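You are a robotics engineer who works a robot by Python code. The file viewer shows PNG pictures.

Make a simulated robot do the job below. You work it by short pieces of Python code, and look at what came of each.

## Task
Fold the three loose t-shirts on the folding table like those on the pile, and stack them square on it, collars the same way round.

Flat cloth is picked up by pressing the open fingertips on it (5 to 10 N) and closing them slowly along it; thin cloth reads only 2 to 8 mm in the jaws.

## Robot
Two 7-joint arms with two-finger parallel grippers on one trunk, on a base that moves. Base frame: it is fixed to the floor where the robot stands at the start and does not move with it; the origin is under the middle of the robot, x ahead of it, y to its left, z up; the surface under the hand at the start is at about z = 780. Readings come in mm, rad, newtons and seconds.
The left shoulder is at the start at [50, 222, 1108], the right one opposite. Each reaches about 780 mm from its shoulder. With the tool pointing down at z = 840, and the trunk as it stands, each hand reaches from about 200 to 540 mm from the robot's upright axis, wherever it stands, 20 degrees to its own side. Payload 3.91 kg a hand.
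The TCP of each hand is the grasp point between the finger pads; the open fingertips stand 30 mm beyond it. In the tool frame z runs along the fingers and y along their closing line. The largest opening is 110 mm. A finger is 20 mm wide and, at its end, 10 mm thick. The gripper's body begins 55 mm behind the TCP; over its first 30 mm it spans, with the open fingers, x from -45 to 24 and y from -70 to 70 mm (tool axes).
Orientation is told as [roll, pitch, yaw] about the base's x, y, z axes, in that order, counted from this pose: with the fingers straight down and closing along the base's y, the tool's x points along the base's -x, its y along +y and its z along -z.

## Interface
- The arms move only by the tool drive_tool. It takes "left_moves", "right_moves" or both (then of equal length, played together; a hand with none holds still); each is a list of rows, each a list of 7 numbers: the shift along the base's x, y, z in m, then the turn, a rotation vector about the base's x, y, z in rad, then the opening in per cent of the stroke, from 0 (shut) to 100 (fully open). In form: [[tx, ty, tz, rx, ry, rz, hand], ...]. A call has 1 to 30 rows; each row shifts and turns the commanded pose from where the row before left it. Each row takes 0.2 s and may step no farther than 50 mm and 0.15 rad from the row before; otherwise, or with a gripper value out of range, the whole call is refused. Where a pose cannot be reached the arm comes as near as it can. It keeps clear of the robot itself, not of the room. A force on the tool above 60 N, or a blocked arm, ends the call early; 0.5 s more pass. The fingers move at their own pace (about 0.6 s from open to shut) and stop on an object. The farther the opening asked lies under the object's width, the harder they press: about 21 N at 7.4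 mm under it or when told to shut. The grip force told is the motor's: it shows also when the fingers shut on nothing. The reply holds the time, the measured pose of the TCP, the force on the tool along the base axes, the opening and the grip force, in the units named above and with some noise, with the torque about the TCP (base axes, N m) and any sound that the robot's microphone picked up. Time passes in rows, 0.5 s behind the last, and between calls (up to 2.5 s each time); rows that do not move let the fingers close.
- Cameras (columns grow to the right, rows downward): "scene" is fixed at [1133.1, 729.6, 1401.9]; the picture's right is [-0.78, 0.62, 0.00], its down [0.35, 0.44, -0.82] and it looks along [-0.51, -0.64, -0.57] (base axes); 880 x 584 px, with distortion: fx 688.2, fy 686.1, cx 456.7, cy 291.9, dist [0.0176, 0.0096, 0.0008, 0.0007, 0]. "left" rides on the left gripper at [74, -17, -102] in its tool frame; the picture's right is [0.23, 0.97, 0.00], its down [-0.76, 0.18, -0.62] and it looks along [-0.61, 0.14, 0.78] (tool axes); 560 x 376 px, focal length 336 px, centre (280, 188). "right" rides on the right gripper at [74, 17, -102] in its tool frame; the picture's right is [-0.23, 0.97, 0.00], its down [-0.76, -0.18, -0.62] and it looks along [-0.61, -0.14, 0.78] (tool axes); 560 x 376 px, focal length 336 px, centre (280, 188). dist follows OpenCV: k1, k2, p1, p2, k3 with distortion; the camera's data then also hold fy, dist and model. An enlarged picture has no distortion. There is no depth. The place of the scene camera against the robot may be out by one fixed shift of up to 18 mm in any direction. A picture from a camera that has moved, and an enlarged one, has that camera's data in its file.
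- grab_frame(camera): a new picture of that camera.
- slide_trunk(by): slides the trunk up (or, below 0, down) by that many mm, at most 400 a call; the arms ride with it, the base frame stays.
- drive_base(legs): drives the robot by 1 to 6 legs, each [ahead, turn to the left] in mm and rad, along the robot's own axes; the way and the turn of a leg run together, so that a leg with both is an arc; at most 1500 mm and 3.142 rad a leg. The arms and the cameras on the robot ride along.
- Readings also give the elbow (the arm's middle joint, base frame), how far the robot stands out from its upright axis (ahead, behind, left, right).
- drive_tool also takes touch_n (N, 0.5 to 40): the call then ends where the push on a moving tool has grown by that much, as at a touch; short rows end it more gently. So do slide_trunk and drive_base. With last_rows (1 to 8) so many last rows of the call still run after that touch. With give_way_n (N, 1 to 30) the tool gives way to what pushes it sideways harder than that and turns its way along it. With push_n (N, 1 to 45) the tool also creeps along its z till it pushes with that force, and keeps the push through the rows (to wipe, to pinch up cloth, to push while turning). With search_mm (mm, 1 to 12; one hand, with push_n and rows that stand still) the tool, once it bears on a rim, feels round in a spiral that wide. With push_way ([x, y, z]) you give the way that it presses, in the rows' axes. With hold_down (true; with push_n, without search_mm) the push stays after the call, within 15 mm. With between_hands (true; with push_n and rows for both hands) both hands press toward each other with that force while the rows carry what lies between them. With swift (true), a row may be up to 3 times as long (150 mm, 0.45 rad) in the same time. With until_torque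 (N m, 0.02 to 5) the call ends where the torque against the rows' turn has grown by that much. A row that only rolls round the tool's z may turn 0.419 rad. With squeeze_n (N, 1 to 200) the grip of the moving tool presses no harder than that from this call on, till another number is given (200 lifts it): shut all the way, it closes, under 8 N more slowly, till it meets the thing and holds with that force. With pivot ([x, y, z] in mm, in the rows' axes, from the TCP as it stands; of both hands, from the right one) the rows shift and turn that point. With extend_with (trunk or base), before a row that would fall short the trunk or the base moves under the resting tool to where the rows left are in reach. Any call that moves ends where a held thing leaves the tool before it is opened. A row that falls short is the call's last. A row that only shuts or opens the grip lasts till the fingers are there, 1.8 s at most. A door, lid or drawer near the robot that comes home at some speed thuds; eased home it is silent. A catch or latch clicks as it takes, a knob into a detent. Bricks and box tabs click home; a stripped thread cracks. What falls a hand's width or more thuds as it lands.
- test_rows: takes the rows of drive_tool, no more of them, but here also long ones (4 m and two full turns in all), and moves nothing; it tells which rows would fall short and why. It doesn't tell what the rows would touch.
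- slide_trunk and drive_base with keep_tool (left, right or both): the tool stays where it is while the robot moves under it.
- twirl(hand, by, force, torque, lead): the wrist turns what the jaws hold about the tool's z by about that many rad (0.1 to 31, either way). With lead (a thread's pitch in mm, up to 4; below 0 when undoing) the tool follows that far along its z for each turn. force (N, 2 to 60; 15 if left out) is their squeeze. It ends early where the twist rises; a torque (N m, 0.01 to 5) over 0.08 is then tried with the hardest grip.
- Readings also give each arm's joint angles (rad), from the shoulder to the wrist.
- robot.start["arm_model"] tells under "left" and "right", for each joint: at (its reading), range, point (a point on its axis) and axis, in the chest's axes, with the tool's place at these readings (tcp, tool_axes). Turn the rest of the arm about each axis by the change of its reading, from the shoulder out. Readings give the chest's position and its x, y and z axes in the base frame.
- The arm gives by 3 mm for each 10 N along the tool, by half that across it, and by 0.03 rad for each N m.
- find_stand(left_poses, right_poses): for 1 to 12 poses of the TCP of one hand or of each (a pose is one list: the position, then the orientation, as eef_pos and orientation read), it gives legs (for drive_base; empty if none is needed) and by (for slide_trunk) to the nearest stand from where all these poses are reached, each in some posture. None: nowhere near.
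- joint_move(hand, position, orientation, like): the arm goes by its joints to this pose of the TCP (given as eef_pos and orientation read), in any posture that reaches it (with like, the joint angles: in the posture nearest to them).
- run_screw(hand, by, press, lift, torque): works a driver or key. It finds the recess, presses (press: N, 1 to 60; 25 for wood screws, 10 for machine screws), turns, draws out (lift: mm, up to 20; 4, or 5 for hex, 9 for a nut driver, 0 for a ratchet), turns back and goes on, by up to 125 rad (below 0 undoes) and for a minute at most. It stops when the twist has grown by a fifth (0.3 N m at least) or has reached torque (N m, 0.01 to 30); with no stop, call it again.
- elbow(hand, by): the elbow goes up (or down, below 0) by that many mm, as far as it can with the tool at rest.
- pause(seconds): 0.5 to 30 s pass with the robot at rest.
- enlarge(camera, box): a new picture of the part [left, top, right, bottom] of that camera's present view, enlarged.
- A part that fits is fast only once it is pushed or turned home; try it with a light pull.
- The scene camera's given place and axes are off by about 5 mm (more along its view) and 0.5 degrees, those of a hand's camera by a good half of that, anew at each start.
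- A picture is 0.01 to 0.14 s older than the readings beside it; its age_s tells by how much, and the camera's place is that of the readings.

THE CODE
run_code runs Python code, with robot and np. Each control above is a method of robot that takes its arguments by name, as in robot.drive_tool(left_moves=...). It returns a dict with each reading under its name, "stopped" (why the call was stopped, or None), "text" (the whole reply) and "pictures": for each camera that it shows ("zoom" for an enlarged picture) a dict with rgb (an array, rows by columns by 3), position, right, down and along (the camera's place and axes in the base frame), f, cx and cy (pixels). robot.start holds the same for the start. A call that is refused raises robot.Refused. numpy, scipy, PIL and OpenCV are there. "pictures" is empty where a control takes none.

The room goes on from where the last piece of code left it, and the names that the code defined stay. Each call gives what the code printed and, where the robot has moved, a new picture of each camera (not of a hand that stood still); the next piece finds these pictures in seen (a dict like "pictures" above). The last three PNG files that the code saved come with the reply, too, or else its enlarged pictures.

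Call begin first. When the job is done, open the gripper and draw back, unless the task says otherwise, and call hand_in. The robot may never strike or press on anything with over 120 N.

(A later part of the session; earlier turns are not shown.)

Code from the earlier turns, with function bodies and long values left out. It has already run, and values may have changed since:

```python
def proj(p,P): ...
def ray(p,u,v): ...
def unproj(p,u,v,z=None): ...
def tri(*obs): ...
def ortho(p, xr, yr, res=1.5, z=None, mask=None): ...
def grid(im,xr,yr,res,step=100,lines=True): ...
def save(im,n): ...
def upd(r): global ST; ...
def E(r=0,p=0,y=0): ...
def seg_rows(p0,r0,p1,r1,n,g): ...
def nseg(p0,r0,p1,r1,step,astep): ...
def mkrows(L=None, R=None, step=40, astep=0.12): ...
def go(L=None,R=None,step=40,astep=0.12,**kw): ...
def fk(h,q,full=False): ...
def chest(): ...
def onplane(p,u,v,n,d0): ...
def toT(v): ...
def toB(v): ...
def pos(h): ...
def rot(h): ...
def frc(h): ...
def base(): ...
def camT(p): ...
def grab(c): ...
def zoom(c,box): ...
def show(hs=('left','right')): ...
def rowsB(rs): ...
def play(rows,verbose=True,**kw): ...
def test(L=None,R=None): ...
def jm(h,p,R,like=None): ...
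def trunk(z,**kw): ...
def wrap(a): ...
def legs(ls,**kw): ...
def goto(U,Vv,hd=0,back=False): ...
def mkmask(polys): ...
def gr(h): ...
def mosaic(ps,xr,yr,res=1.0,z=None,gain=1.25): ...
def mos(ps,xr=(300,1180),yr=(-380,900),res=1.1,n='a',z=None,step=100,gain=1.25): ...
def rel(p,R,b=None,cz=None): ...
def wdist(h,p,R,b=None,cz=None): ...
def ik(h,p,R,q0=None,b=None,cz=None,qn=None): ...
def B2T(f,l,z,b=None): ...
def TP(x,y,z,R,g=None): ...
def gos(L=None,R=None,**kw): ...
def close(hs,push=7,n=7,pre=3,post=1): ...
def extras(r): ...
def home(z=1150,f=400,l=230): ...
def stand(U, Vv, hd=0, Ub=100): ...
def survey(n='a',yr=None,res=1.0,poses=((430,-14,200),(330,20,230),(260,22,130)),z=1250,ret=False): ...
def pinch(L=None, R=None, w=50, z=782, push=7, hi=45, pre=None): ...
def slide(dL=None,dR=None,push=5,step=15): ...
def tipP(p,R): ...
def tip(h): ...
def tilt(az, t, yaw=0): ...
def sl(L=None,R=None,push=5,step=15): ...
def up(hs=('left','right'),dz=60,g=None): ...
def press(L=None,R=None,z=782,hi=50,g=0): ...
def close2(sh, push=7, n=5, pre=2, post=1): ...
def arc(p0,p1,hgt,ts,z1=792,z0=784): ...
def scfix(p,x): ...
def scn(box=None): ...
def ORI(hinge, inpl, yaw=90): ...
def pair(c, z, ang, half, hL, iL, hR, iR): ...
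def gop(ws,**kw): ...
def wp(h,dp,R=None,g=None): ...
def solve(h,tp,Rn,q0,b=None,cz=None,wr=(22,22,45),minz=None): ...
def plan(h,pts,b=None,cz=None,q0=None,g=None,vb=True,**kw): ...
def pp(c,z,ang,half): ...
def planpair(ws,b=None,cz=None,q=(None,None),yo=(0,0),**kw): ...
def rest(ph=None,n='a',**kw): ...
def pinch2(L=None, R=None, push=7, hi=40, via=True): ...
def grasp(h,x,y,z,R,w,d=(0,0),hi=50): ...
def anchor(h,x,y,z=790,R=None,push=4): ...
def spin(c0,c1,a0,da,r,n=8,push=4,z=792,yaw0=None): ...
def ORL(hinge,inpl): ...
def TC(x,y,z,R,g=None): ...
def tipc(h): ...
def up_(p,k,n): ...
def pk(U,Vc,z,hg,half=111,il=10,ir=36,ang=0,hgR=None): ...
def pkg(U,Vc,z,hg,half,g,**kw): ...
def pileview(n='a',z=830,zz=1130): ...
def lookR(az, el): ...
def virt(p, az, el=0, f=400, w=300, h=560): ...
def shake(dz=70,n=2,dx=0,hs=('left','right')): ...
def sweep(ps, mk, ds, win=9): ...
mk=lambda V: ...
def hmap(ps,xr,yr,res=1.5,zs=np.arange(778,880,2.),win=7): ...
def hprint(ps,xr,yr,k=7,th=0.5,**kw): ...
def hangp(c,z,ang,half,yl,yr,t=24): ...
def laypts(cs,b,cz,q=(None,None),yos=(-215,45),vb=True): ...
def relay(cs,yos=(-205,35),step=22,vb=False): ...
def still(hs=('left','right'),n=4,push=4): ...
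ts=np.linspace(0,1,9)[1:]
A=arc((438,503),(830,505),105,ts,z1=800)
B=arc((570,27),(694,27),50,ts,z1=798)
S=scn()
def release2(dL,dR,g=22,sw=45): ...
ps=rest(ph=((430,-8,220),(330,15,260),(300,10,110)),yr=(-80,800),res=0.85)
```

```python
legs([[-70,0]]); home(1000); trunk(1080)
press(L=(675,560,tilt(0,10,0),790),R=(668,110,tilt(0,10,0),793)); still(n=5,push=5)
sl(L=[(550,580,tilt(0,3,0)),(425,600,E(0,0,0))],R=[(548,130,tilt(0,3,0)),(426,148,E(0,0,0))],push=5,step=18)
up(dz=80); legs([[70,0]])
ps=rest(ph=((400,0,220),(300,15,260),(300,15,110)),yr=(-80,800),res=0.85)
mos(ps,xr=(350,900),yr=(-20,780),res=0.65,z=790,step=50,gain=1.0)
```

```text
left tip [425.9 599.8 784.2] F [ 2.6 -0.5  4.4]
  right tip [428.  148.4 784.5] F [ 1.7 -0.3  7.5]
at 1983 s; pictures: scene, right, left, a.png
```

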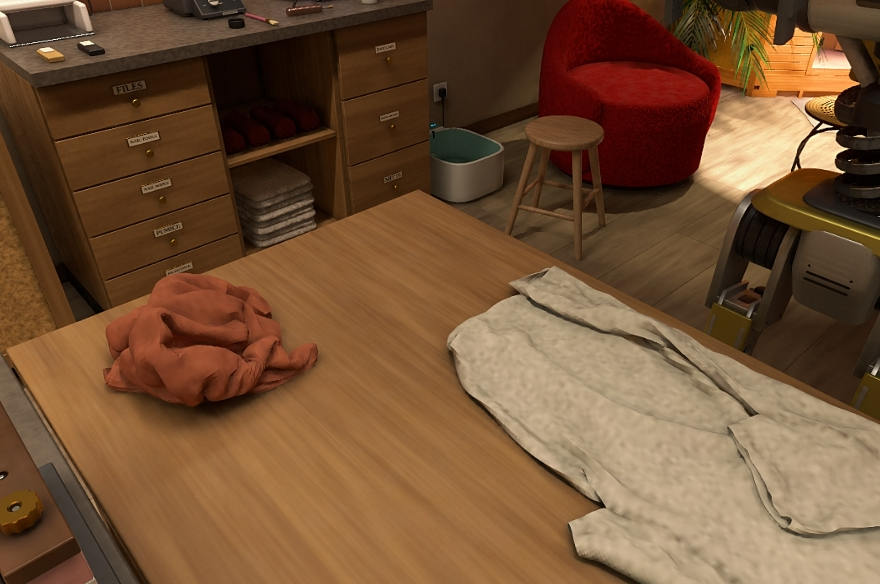

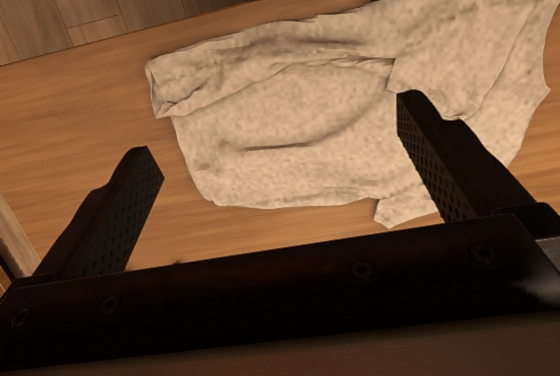

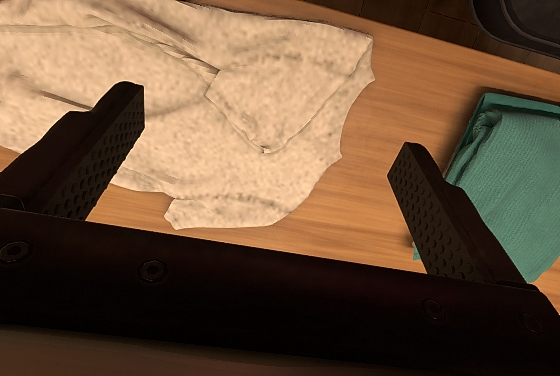

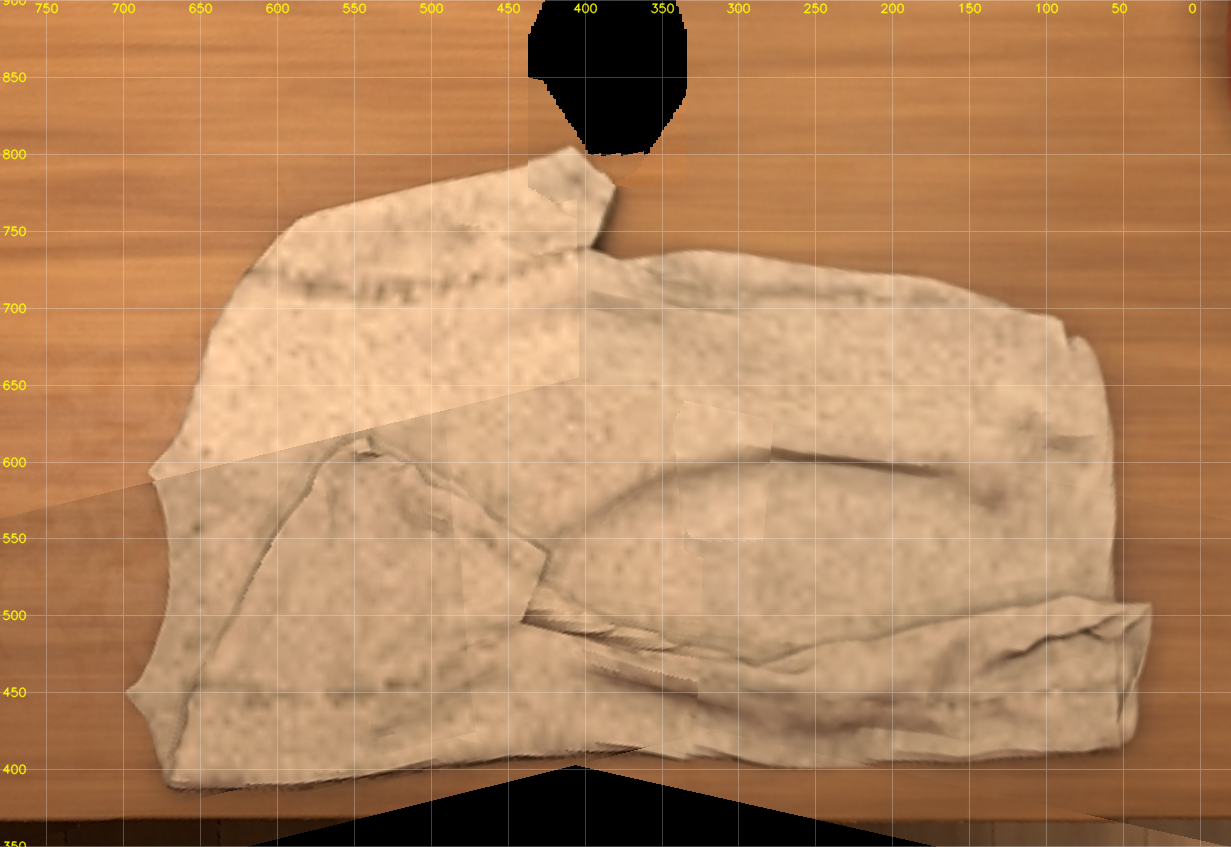

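```python
trunk(1060)
pinch2(L=(776,498,tilt(-14,0,-76),47,(-0.97,-0.24),786),R=(678,92,E(0,0,65),50,(-0.9,0.42),790),push=6)
gos(L=[TP(740,495,860,tilt(0,5,-80),0),TP(700,490,925,tilt(0,10,-85),0)],R=[TP(650,100,860,E(0,0,70),0),TP(620,110,935,E(0,0,75),0)],step=15); robot.pause(seconds=0.7); show()
z1=scn([400,200,800,584]); save(z1['rgb'],'a')
```

```text
left tip [755.2 492.3 784.2] w 4.6 gf 6.3 F [ 1.3 -0.5  6.8]
  right tip [657.  102.7 786. ] w 4.8 gf 3.7 F [ 1.7 -0.5  4.1]
left pos [693.8 489.9 954.2] ori [  9.3  -1.  -85. ] F [-0.8 -0.   0. ] w 4.5 gf 6.5 elb [ 494.  723. 1148.] q [ 1.92  0.41 -1.79  1.48  1.75 -1.44 -0.45]
right pos [618.3 111.1 961.5] ori [ 0.2 -0.1 75. ] F [-0.2  0.   0. ] w 4.7 gf 3.5 elb [ 397.  -65. 1112.] q [ 1.91  1.04 -1.7   1.77  1.77 -1.7  -0.57]
t 1995.6 base [184.3 396.5   0.6] chestz 1058.4 stopped None 05:54
at 1996 s; pictures: scene, right, left, a.png
```

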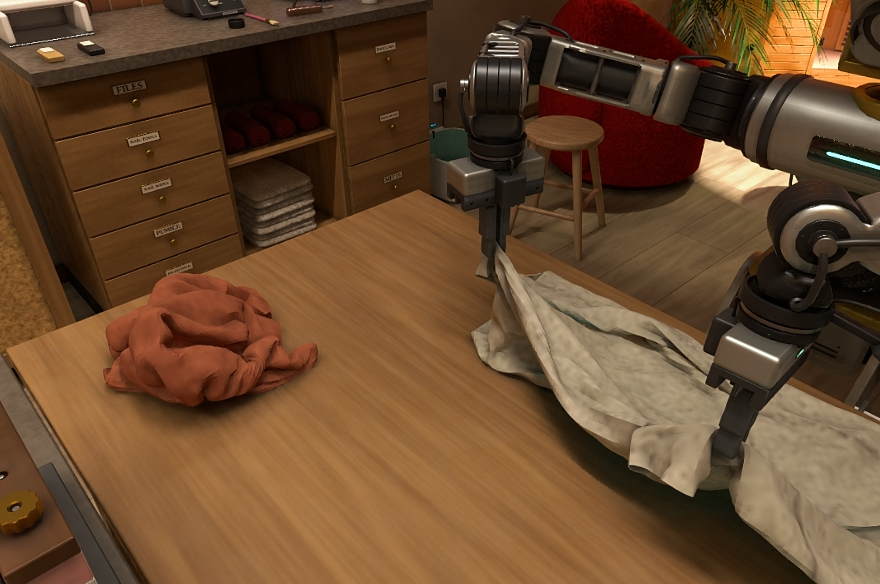

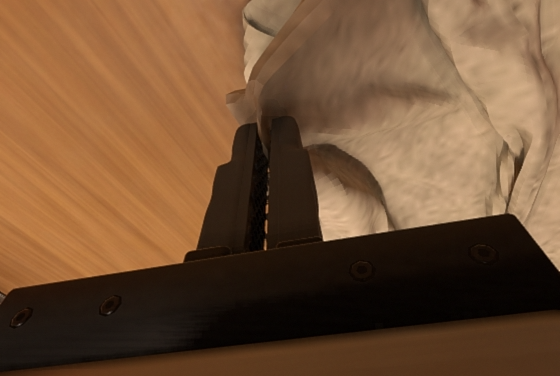

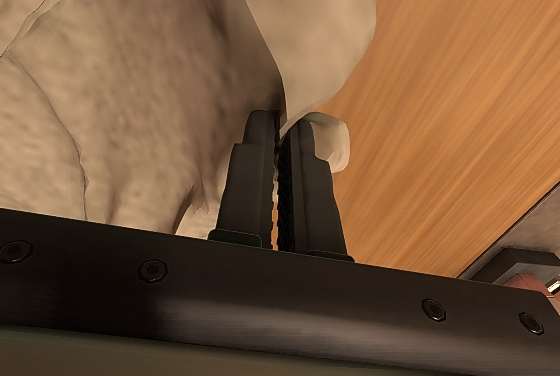

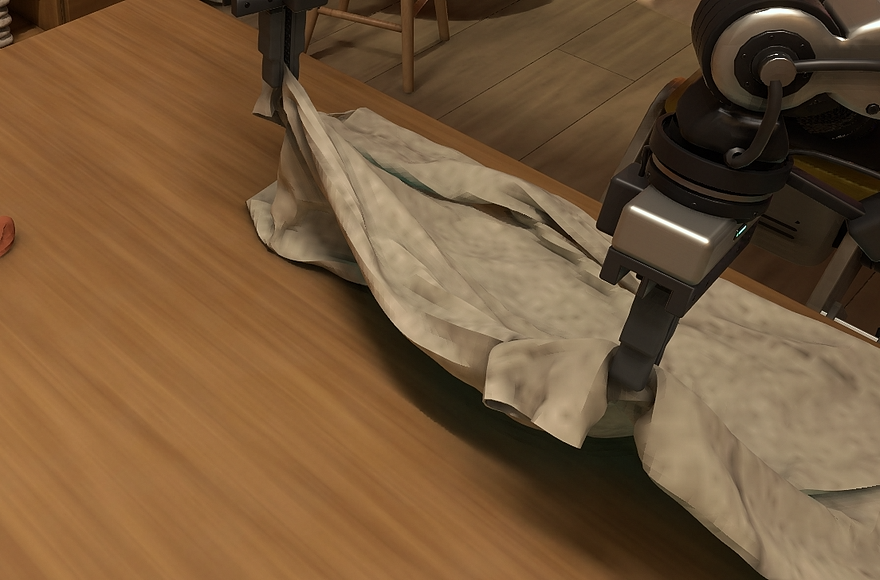

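```python
z1=scn([440,230,600,400]); save(np.clip(z1['rgb']*1.3,0,255).astype(np.uint8),'a')
z2=scn([610,400,810,584]); save(np.clip(z2['rgb']*1.3,0,255).astype(np.uint8),'b')
S=scn()
for uv in ((472,333),(485,362),(530,380),(548,386)): print(uv,unproj(S,*uv,785).round(0))
```

```text
(472, 333) [623.  73. 785.]
(485, 362) [655. 132. 785.]
(530, 380) [637. 199. 785.]
(548, 386) [628. 223. 785.]
at 1997 s; pictures: a.png, b.png
```

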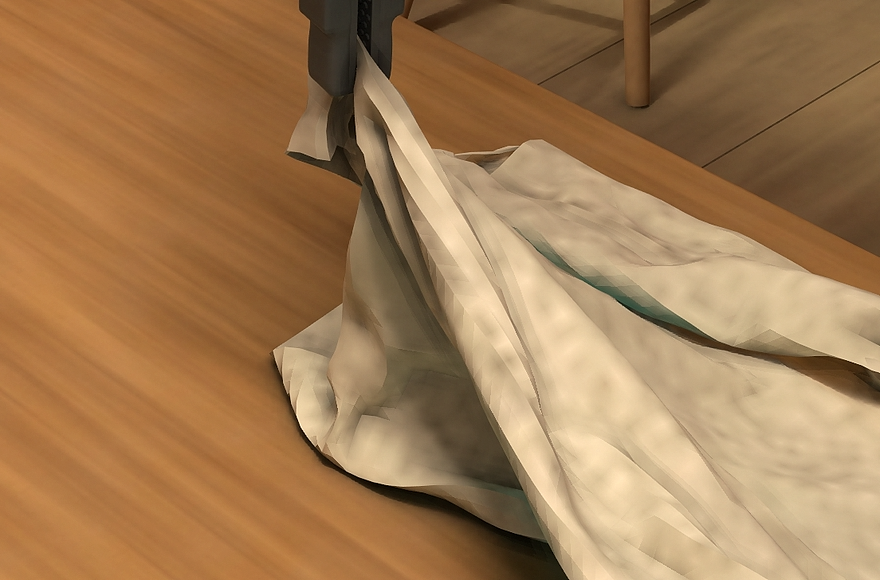

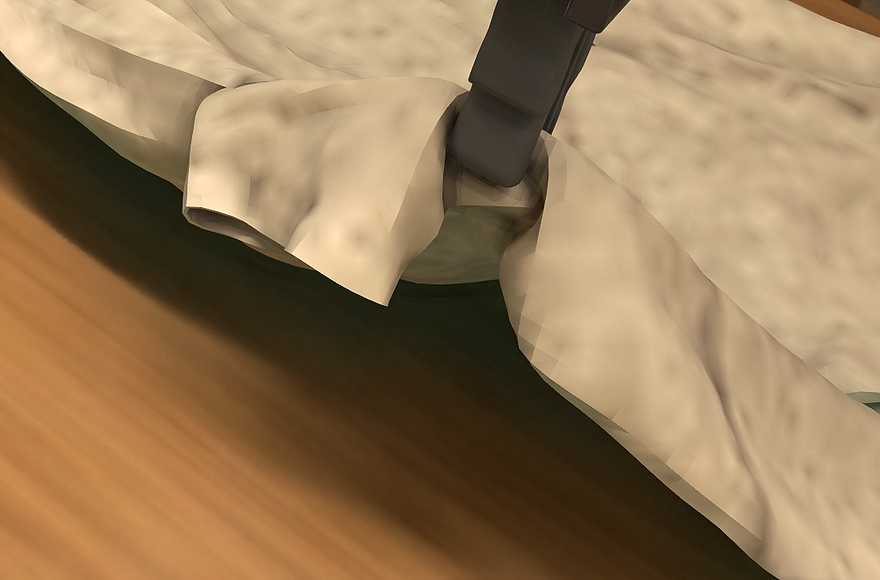

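```python
gos(L=[TP(760,540,890,tilt(0,12,-90),0),TP(800,570,850,tilt(0,18,-95),0),TP(775,575,795,tilt(0,14,-95),0)],R=[TP(670,95,895,E(0,0,80),0),TP(700,85,858,tilt(0,8,85),0),TP(674,88,800,E(0,0,85),0)],step=14); show()
release2((0.2,0),(0.2,0),sw=30)
ps=rest(ph=((400,0,220),(330,12,260),(330,12,110)),yr=(-80,800),res=0.85)
mos(ps,xr=(350,950),yr=(-20,780),res=0.65,z=790,step=50,gain=1.0)
z1=scn([380,270,580,440]); save(np.clip(z1['rgb']*1.2,0,255).astype(np.uint8),'b')
```

```text
> stopped in row 15 (right hand): the held thing left the tool; the commanded pose is now the measured one
  STOP stopped in row 15 (right hand): the held thing left the tool; the commanded pose is now the measured one
left pos [786.3 571.4 871.4] ori [ 17.4   1.5 -94.7] F [ 0.1 -0.6  0.4] w 4.5 gf 6.5 elb [ 502.  745. 1092.] q [ 1.7   0.48 -1.84  1.23  1.54 -1.2  -0.88]
right pos [690.7  84.7 876.7] ori [-6.2 -0.5 84.9] F [ 0.1 -0.7 -0.1] w 0.1 gf 16.3 elb [ 419.  -58. 1079.] q [ 1.69  0.98 -1.72  1.56  1.57 -1.43 -0.89]
t 1999.9 base [184.3 396.5   0.6] chestz 1061.7 stopped stopped in row 15 (right hand): the held thing left the tool; the commanded pose is now the measured one 05:56
at 2012 s; pictures: scene, right, left, a.png, b.png
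```

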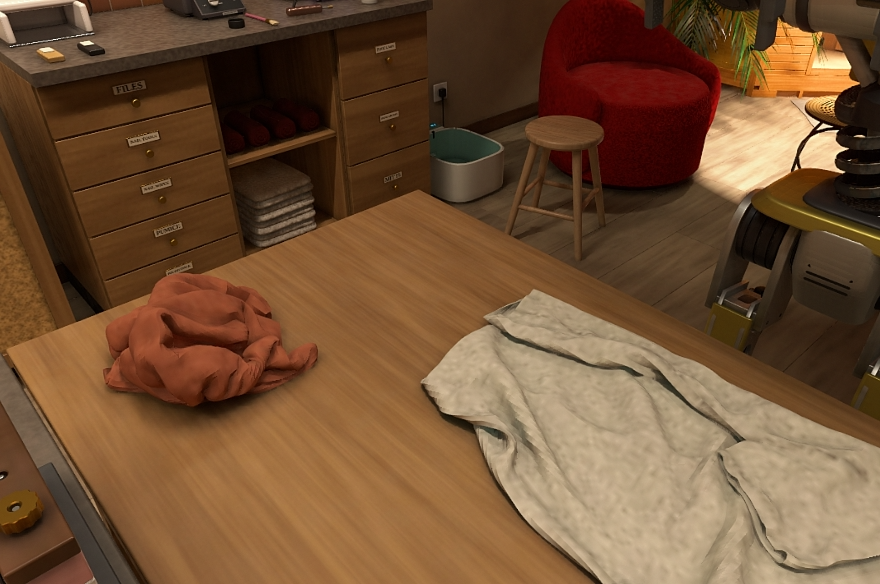

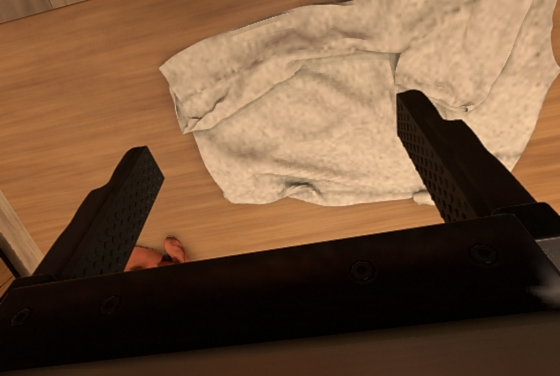

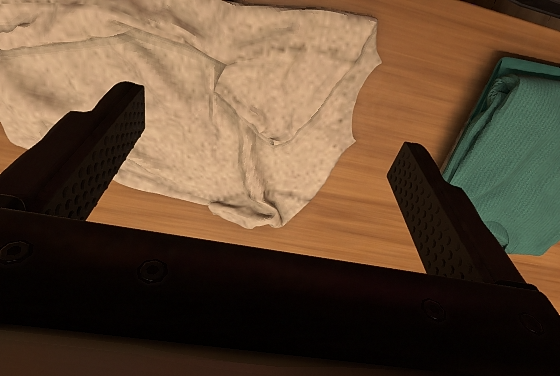

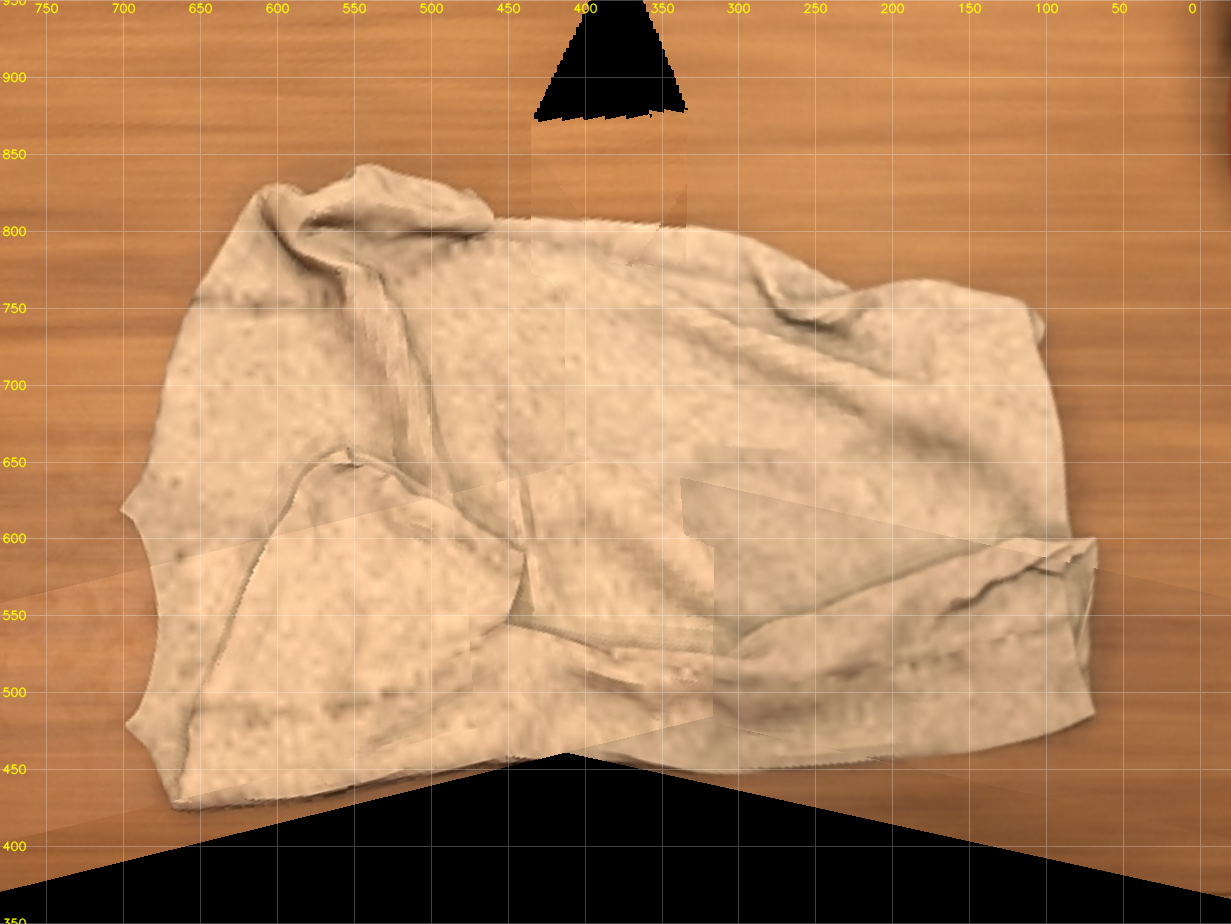

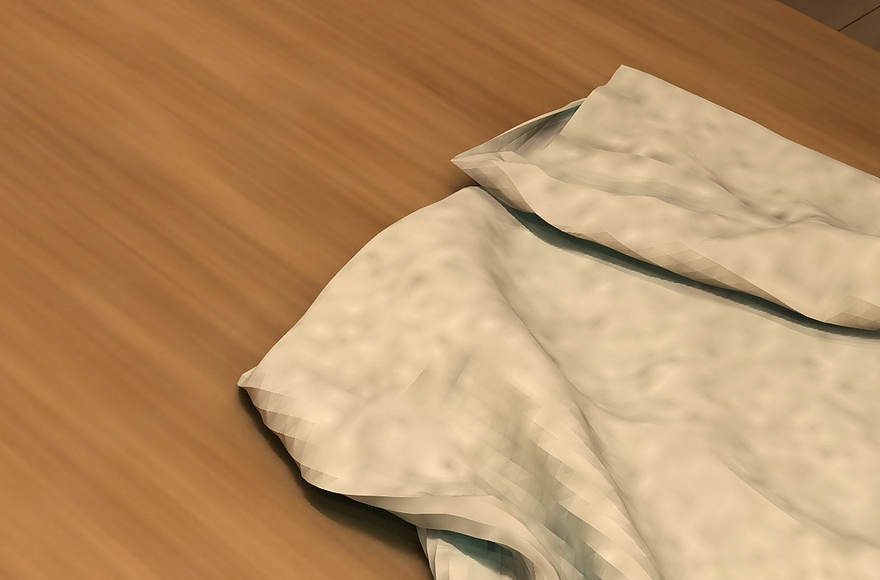

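```python
trunk(1080)
gos(R=[(np.array([560,0,1050]),tilt(30,25,30),100),TC(660,-20,880,tilt(70,50,70),100)],step=50,astep=0.15)
z2=zoom('right',[100,0,440,200]); save(np.clip(z2['rgb'][::-1,::-1]*1.15,0,255).astype(np.uint8),'a'); print(z2['position'])
gos(R=[TC(700,20,885,tilt(80,56,80),100)],step=50,astep=0.15)
z3=zoom('right',[130,0,430,170]); save(np.clip(z3['rgb'][::-1,::-1]*1.3,0,255).astype(np.uint8),'b'); print(z3['position'])
```

```text
[ 592.91 -154.19  908.8 ]
[ 657.19 -127.53  899.5 ]
at 2018 s; pictures: scene, right, left, a.png, b.png
```

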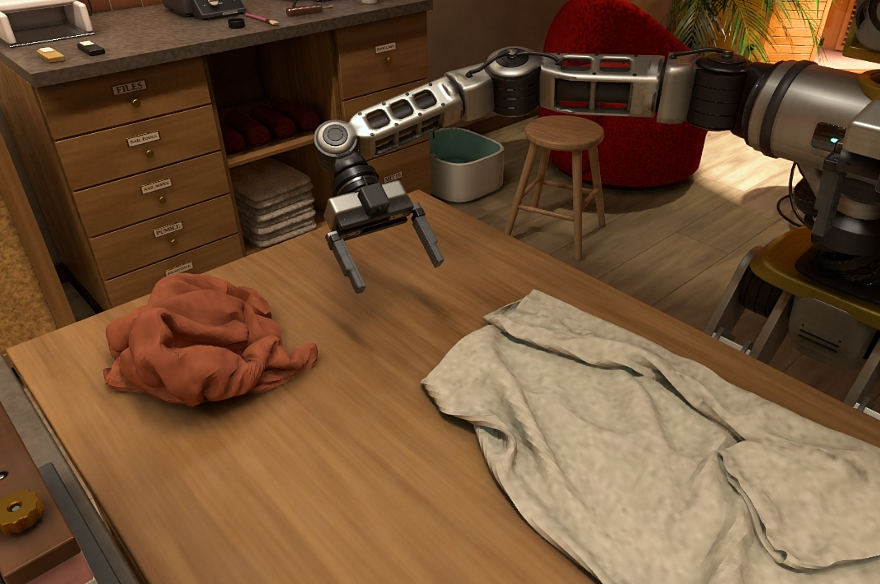

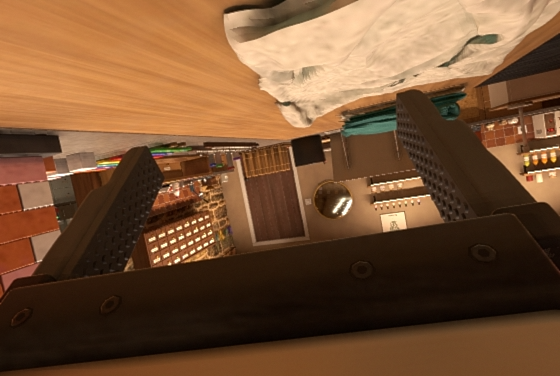

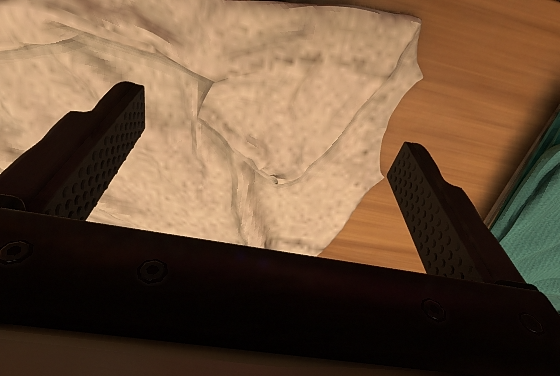

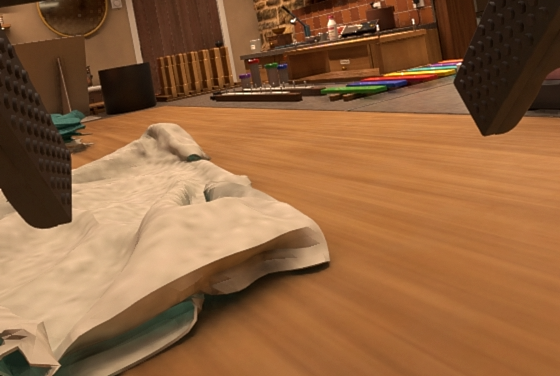

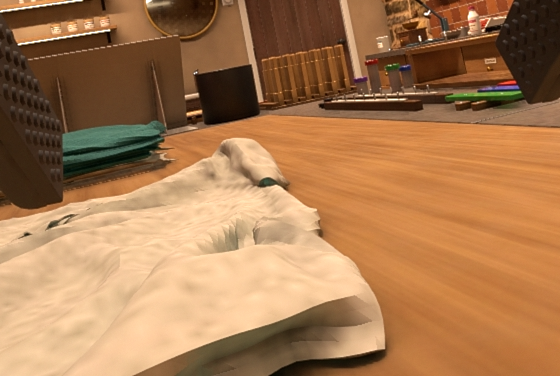

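```python
home(1100); stand(160,230,0); trunk(1060)
anchor('left',535,150,790,R=tilt(-70,15,-30)); still(('left',),4,5)
Ri=tilt(80,48,-100)
gos(R=[TP(620,-50,1000,tilt(60,25,-50),0),TP(682,40,860,Ri,0),TP(688,70,791,Ri,0)],step=40,astep=0.15); show()
z1=scn([330,250,560,440]); save(np.clip(z1['rgb']*1.2,0,255).astype(np.uint8),'b')
```

```text
base [156.2 229.5   0.9]
  anchor [533.3 149.4 788.4] [-1.   0.7  0.9]
left pos [531.7 154.6 815.9] ori [ -9.7 -11.4 -29.3] F [-0.6  0.1  3.8] w 0.0 gf 15.5 elb [ 499.  475. 1092.] q [ 1.73  0.13 -1.9   1.77  1.57 -0.99  1.1 ]
right pos [683.2  49.5 818.3] ori [  0.2  48.1 -99.6] F [ 0.9 -0.2 -0.3] w 0.0 gf 16.7 elb [ 416. -205. 1042.] q [ 1.56  0.9  -1.92  1.42  2.51 -0.82  1.78]
t 2044.6 base [156.5 229.5   0.9] chestz 1052.1 stopped None 05:59
at 2045 s; pictures: scene, right, left, b.png
```

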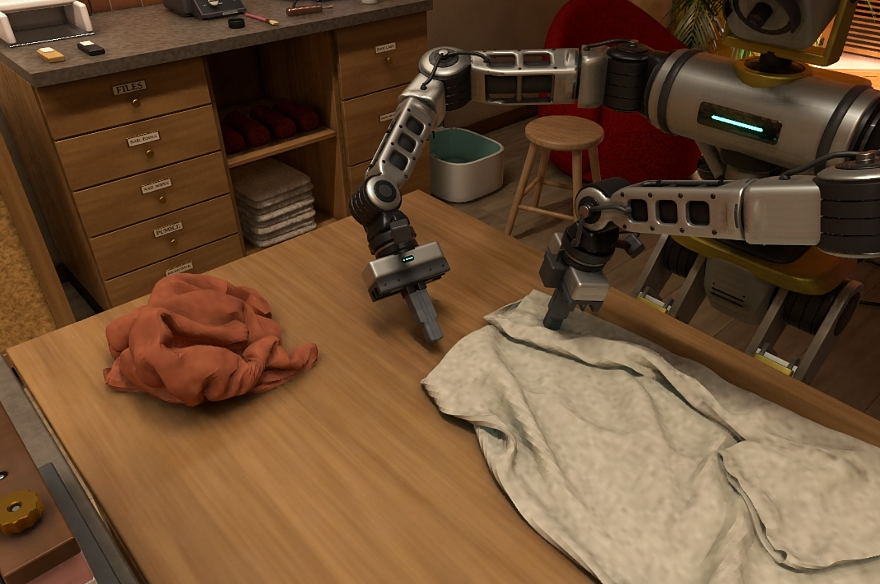

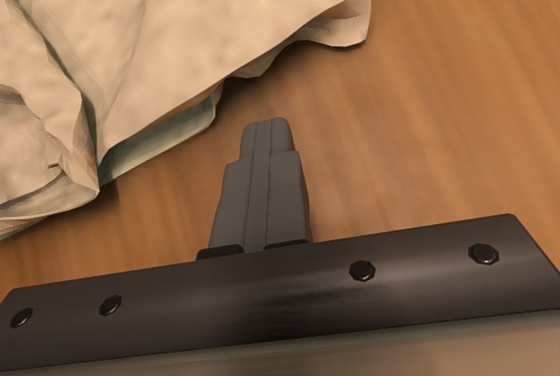

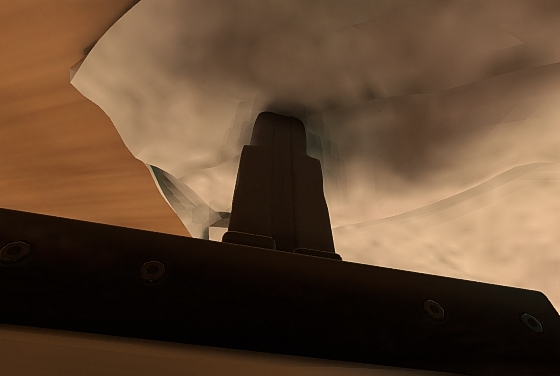

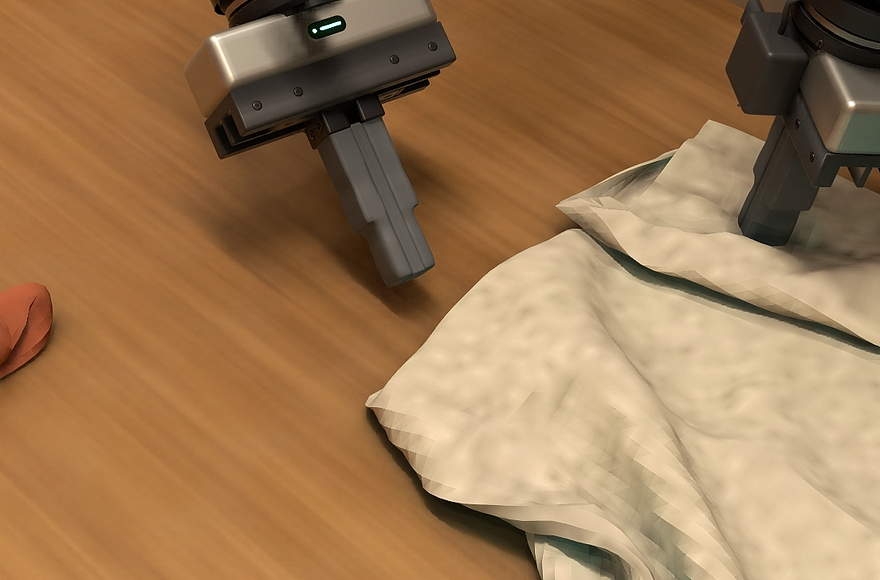

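```python
p=gr('right')
for uv in ((362,42),(330,47),(295,42),(262,75),(212,122),(110,185)): print(uv,unproj(p,*uv,783).round(0))
z2=zoom('right',[180,0,400,140]); save(np.clip(z2['rgb']*1.4,0,255).astype(np.uint8),'a')
```

```text
(362, 42) [740. 108. 783.]
(330, 47) [724. 112. 783.]
(295, 42) [709. 122. 783.]
(262, 75) [687. 111. 783.]
(212, 122) [654.  97. 783.]
(110, 185) [591.  85. 783.]
at 2045 s; pictures: a.png
```

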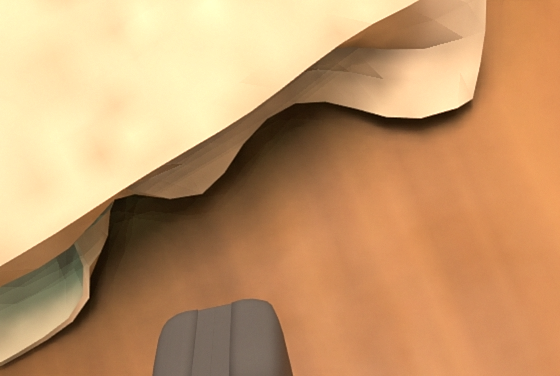

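```python
gos(R=[TP(700,100,791,Ri,0),TP(698,130,790,Ri,0)],step=10)
still(('right',),5,4); p1=gr('right')
sl(R=[(735,132),(775,132)],push=4,step=10); show()
z1=scn([330,250,560,440]); save(np.clip(z1['rgb']*1.2,0,255).astype(np.uint8),'b'); save(p1['rgb'],'a')
```

```text
right tip [774.6 131.1 780.1] F [-3.  -2.1  4.1]
left pos [531.4 154.6 815.9] ori [ -9.7 -11.4 -29.3] F [-0.  -0.3  4.2] w 0.0 gf 15.6 elb [ 499.  475. 1093.] q [ 1.73  0.12 -1.91  1.77  1.56 -0.99  1.1 ]
right pos [770.6 109.1 807.6] ori [   0.1   48.2 -100.2] F [-3.  -2.1  4.1] w 0.0 gf 16.6 elb [ 478. -115. 1008.] q [ 1.42  0.5  -1.74  0.86  2.49 -0.98  1.74]
t 2050.1 base [156.5 229.5   0.9] chestz 1053.5 stopped None 06:01
at 2050 s; pictures: scene, right, b.png, a.png
```

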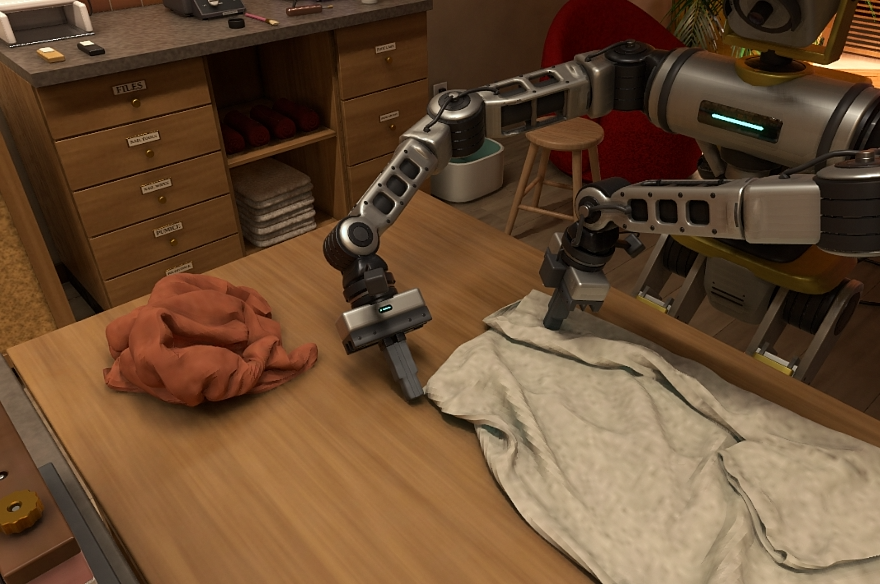

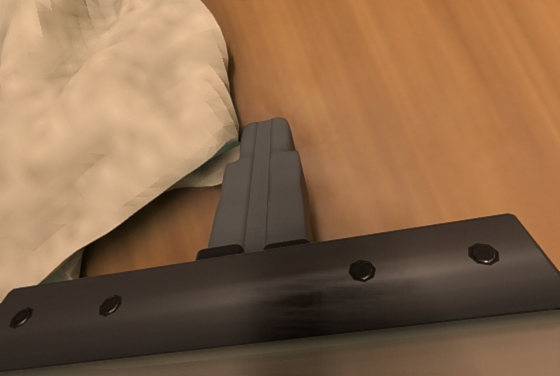

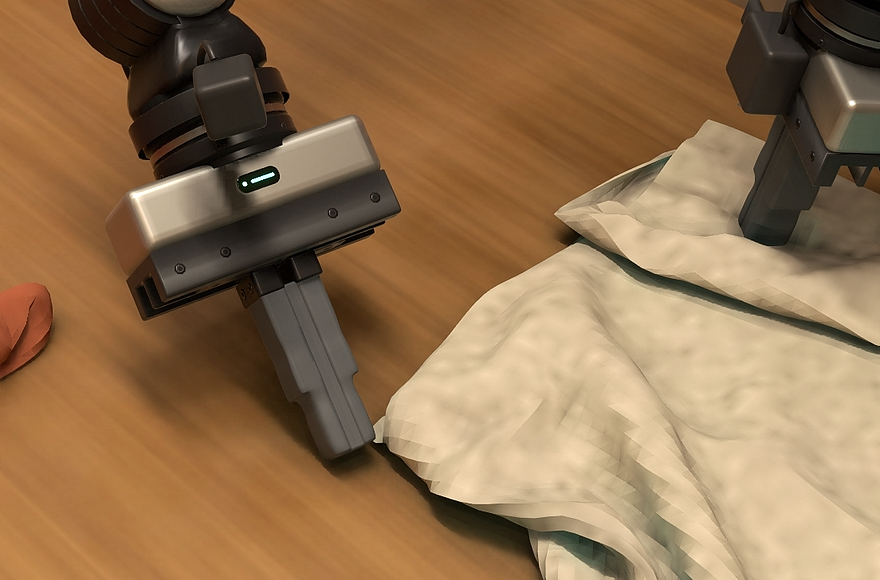

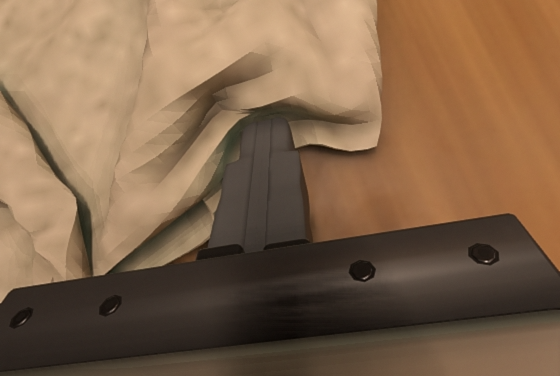

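```python
Ri=tilt(85,40,-95)
gos(R=[TP(775,90,800,Ri,0),TP(722,85,795,Ri,0)],step=15); p=gr('right')
for uv in ((362,42),): pass
z2=zoom('right',[160,0,400,160]); save(np.clip(z2['rgb']*1.4,0,255).astype(np.uint8),'a')
mos([p],xr=(620,800),yr=(70,200),res=0.25,z=783,step=20,gain=1.2,n='b')
```

```text
at 2052 s; pictures: scene, right, a.png, b.png
```

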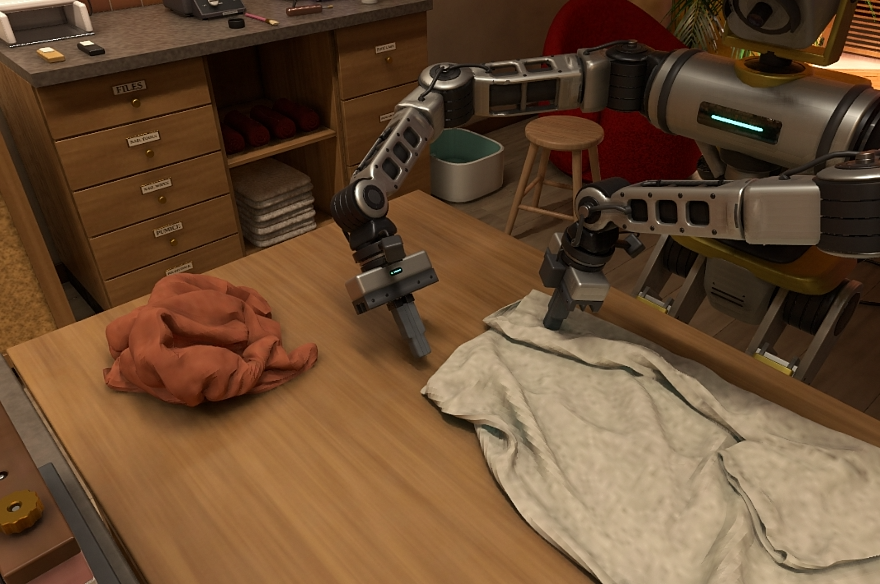

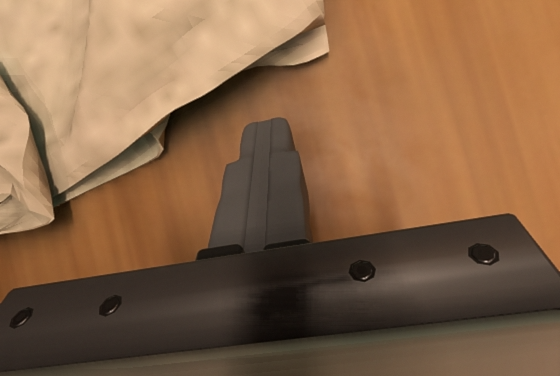

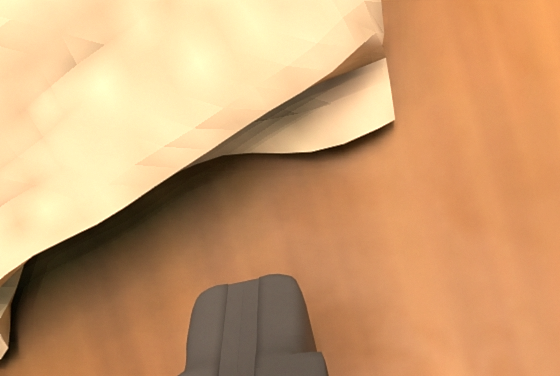

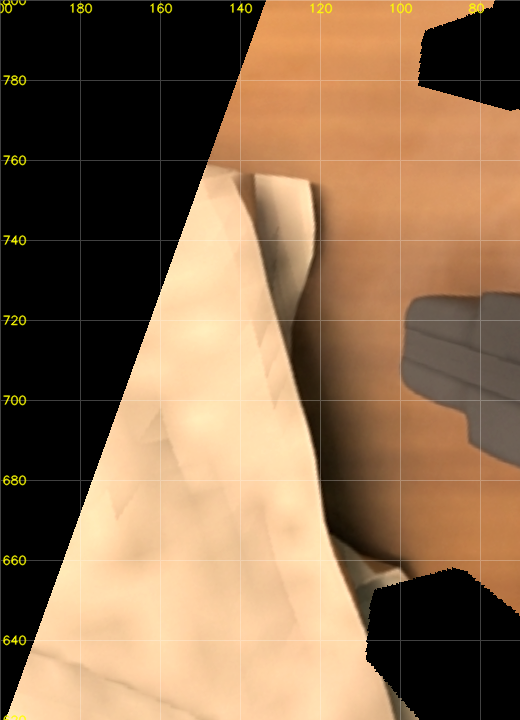

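```python
gos(R=[TP(735,110,793,Ri,0),TP(734,146,790,Ri,0)],step=10)
still(('right',),6,4); p1=gr('right'); print(tip('right'),frc('right'))
sl(R=[(765,144),(795,140)],push=4,step=8)
z1=scn([330,250,560,440]); save(np.clip(z1['rgb']*1.2,0,255).astype(np.uint8),'b'); save(p1['rgb'],'a')
```

```text
[734.71 146.43 781.69] [-0.24 -0.48  3.6 ]
  right tip [793.3 139.9 780.5] F [-2.5  0.9  4.1]
at 2058 s; pictures: scene, right, b.png, a.png
```

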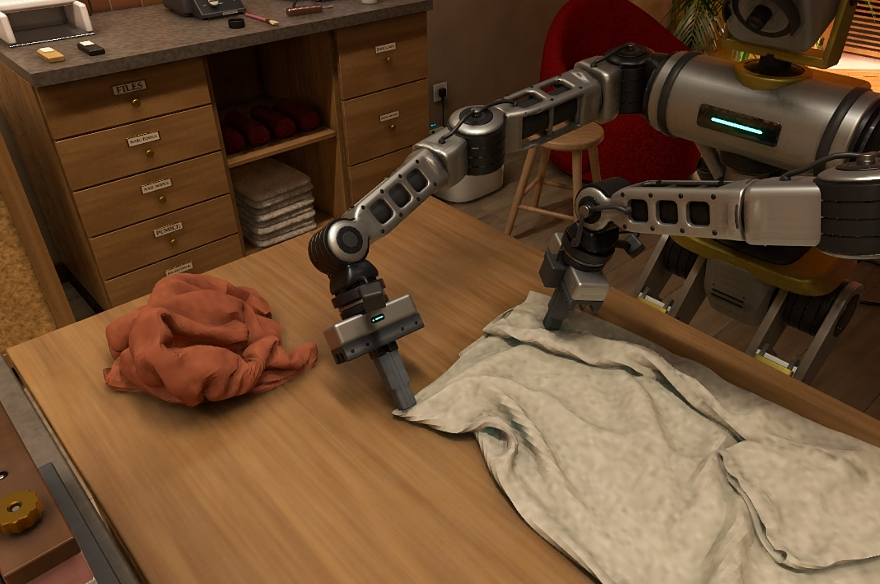

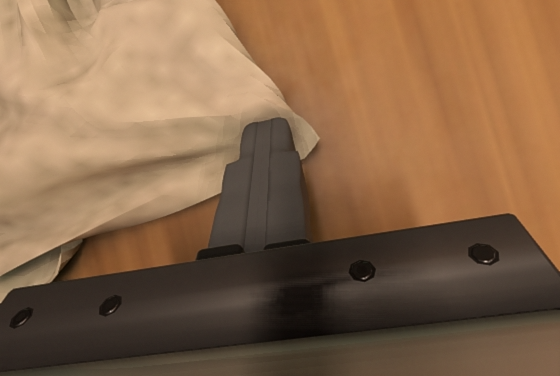

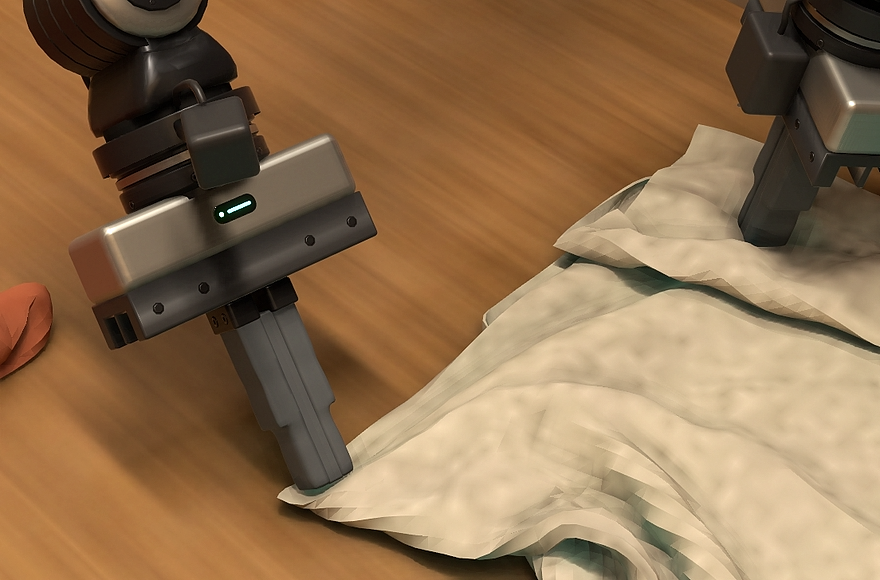

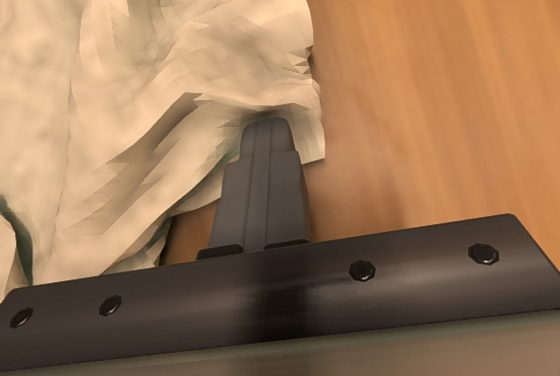

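```python
sl(R=[(805,115),(808,95)],push=4,step=8)
up(dz=70); gos(R=[TP(650,0,1000,tilt(60,20,-40),0)],step=45,astep=0.15)
rest(ph=False); stand(190,400,0)
def look(xr=(350,950),yr=(-20,780),ph=((400,0,220),(300,14,260),(300,14,110)),z=790):
    ps=rest(ph=ph,yr=yr,res=2); mos(ps,xr=xr,yr=yr,res=0.65,z=z,step=50,gain=1.0); return ps
ps=look()
```

```text
NOT MOVED right hand would fall short: row 1, 2 (row 1: joint 4 at its end (1 is at the shoulder); short by 11.0 mm and 0.0 rad; no clear posture reaches the last pose from here; it does with the base 100.0 mm ahead and 0.0 to the left; it does with the tool turned by [0.0, -0.401, -0.332] rad about the base axes; with extend_with the robot looks for a place from which the rows are in reach)
Traceback (most recent call last):
  File "code213", line 1, in <module>
    sl(R=[(805,115),(808,95)],push=4,step=8)
    ~~^^^^^^^^^^^^^^^^^^^^^^^^^^^^^^^^^^^^^^
  File "code36", line 12, in sl
    gos(**W,step=step,astep=0.05,push_n=push,push_way=[0,0,-1])
    ~~~^^^^^^^^^^^^^^^^^^^^^^^^^^^^^^^^^^^^^^^^^^^^^^^^^^^^^^^^
  File "code26", line 8, in gos
    print('NOT MOVED',r['text']); raise RuntimeError('reach')
                                  ^^^^^^^^^^^^^^^^^^^^^^^^^^^
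RuntimeError: reach
at 2058 s; pictures: scene
```

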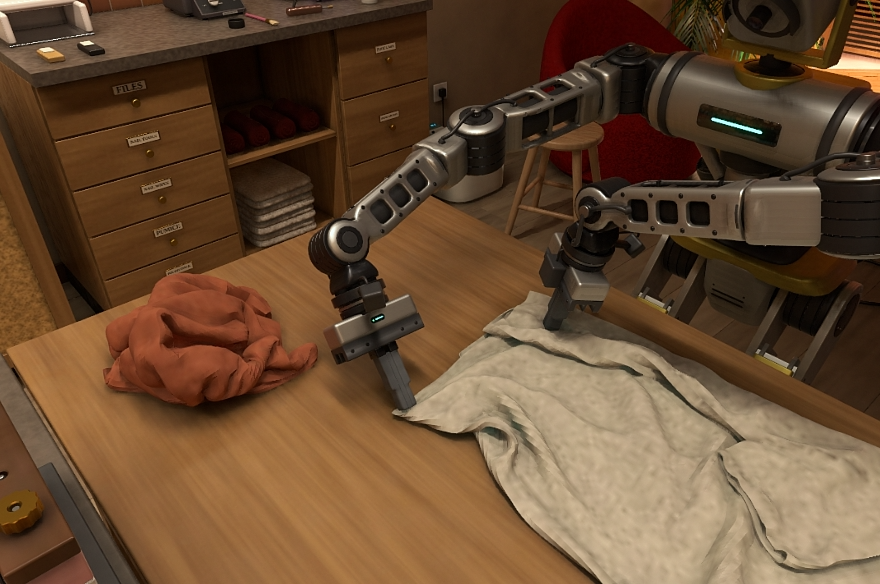

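```python
sl(L=[(505,143),(478,137)],R=[(770,112),(744,85)],push=4,step=8)
up(dz=70); gos(R=[TP(650,0,1000,tilt(60,20,-40),0)],step=45,astep=0.15)
rest(ph=False); stand(190,400,0)
def look(xr=(350,950),yr=(-20,780),ph=((400,0,220),(300,14,260),(300,14,110)),z=790):
    ps=rest(ph=ph,yr=yr,res=2); mos(ps,xr=xr,yr=yr,res=0.65,z=z,step=50,gain=1.0); return ps
ps=look()
```

```text
left tip [477.4 140.2 783.8] F [ 1.7 -0.5  2. ]
  right tip [746.6  85.9 782.2] F [1.  0.9 4.8]
base [189.9 397.9  -0. ]
at 2087 s; pictures: scene, right, left, a.png
```

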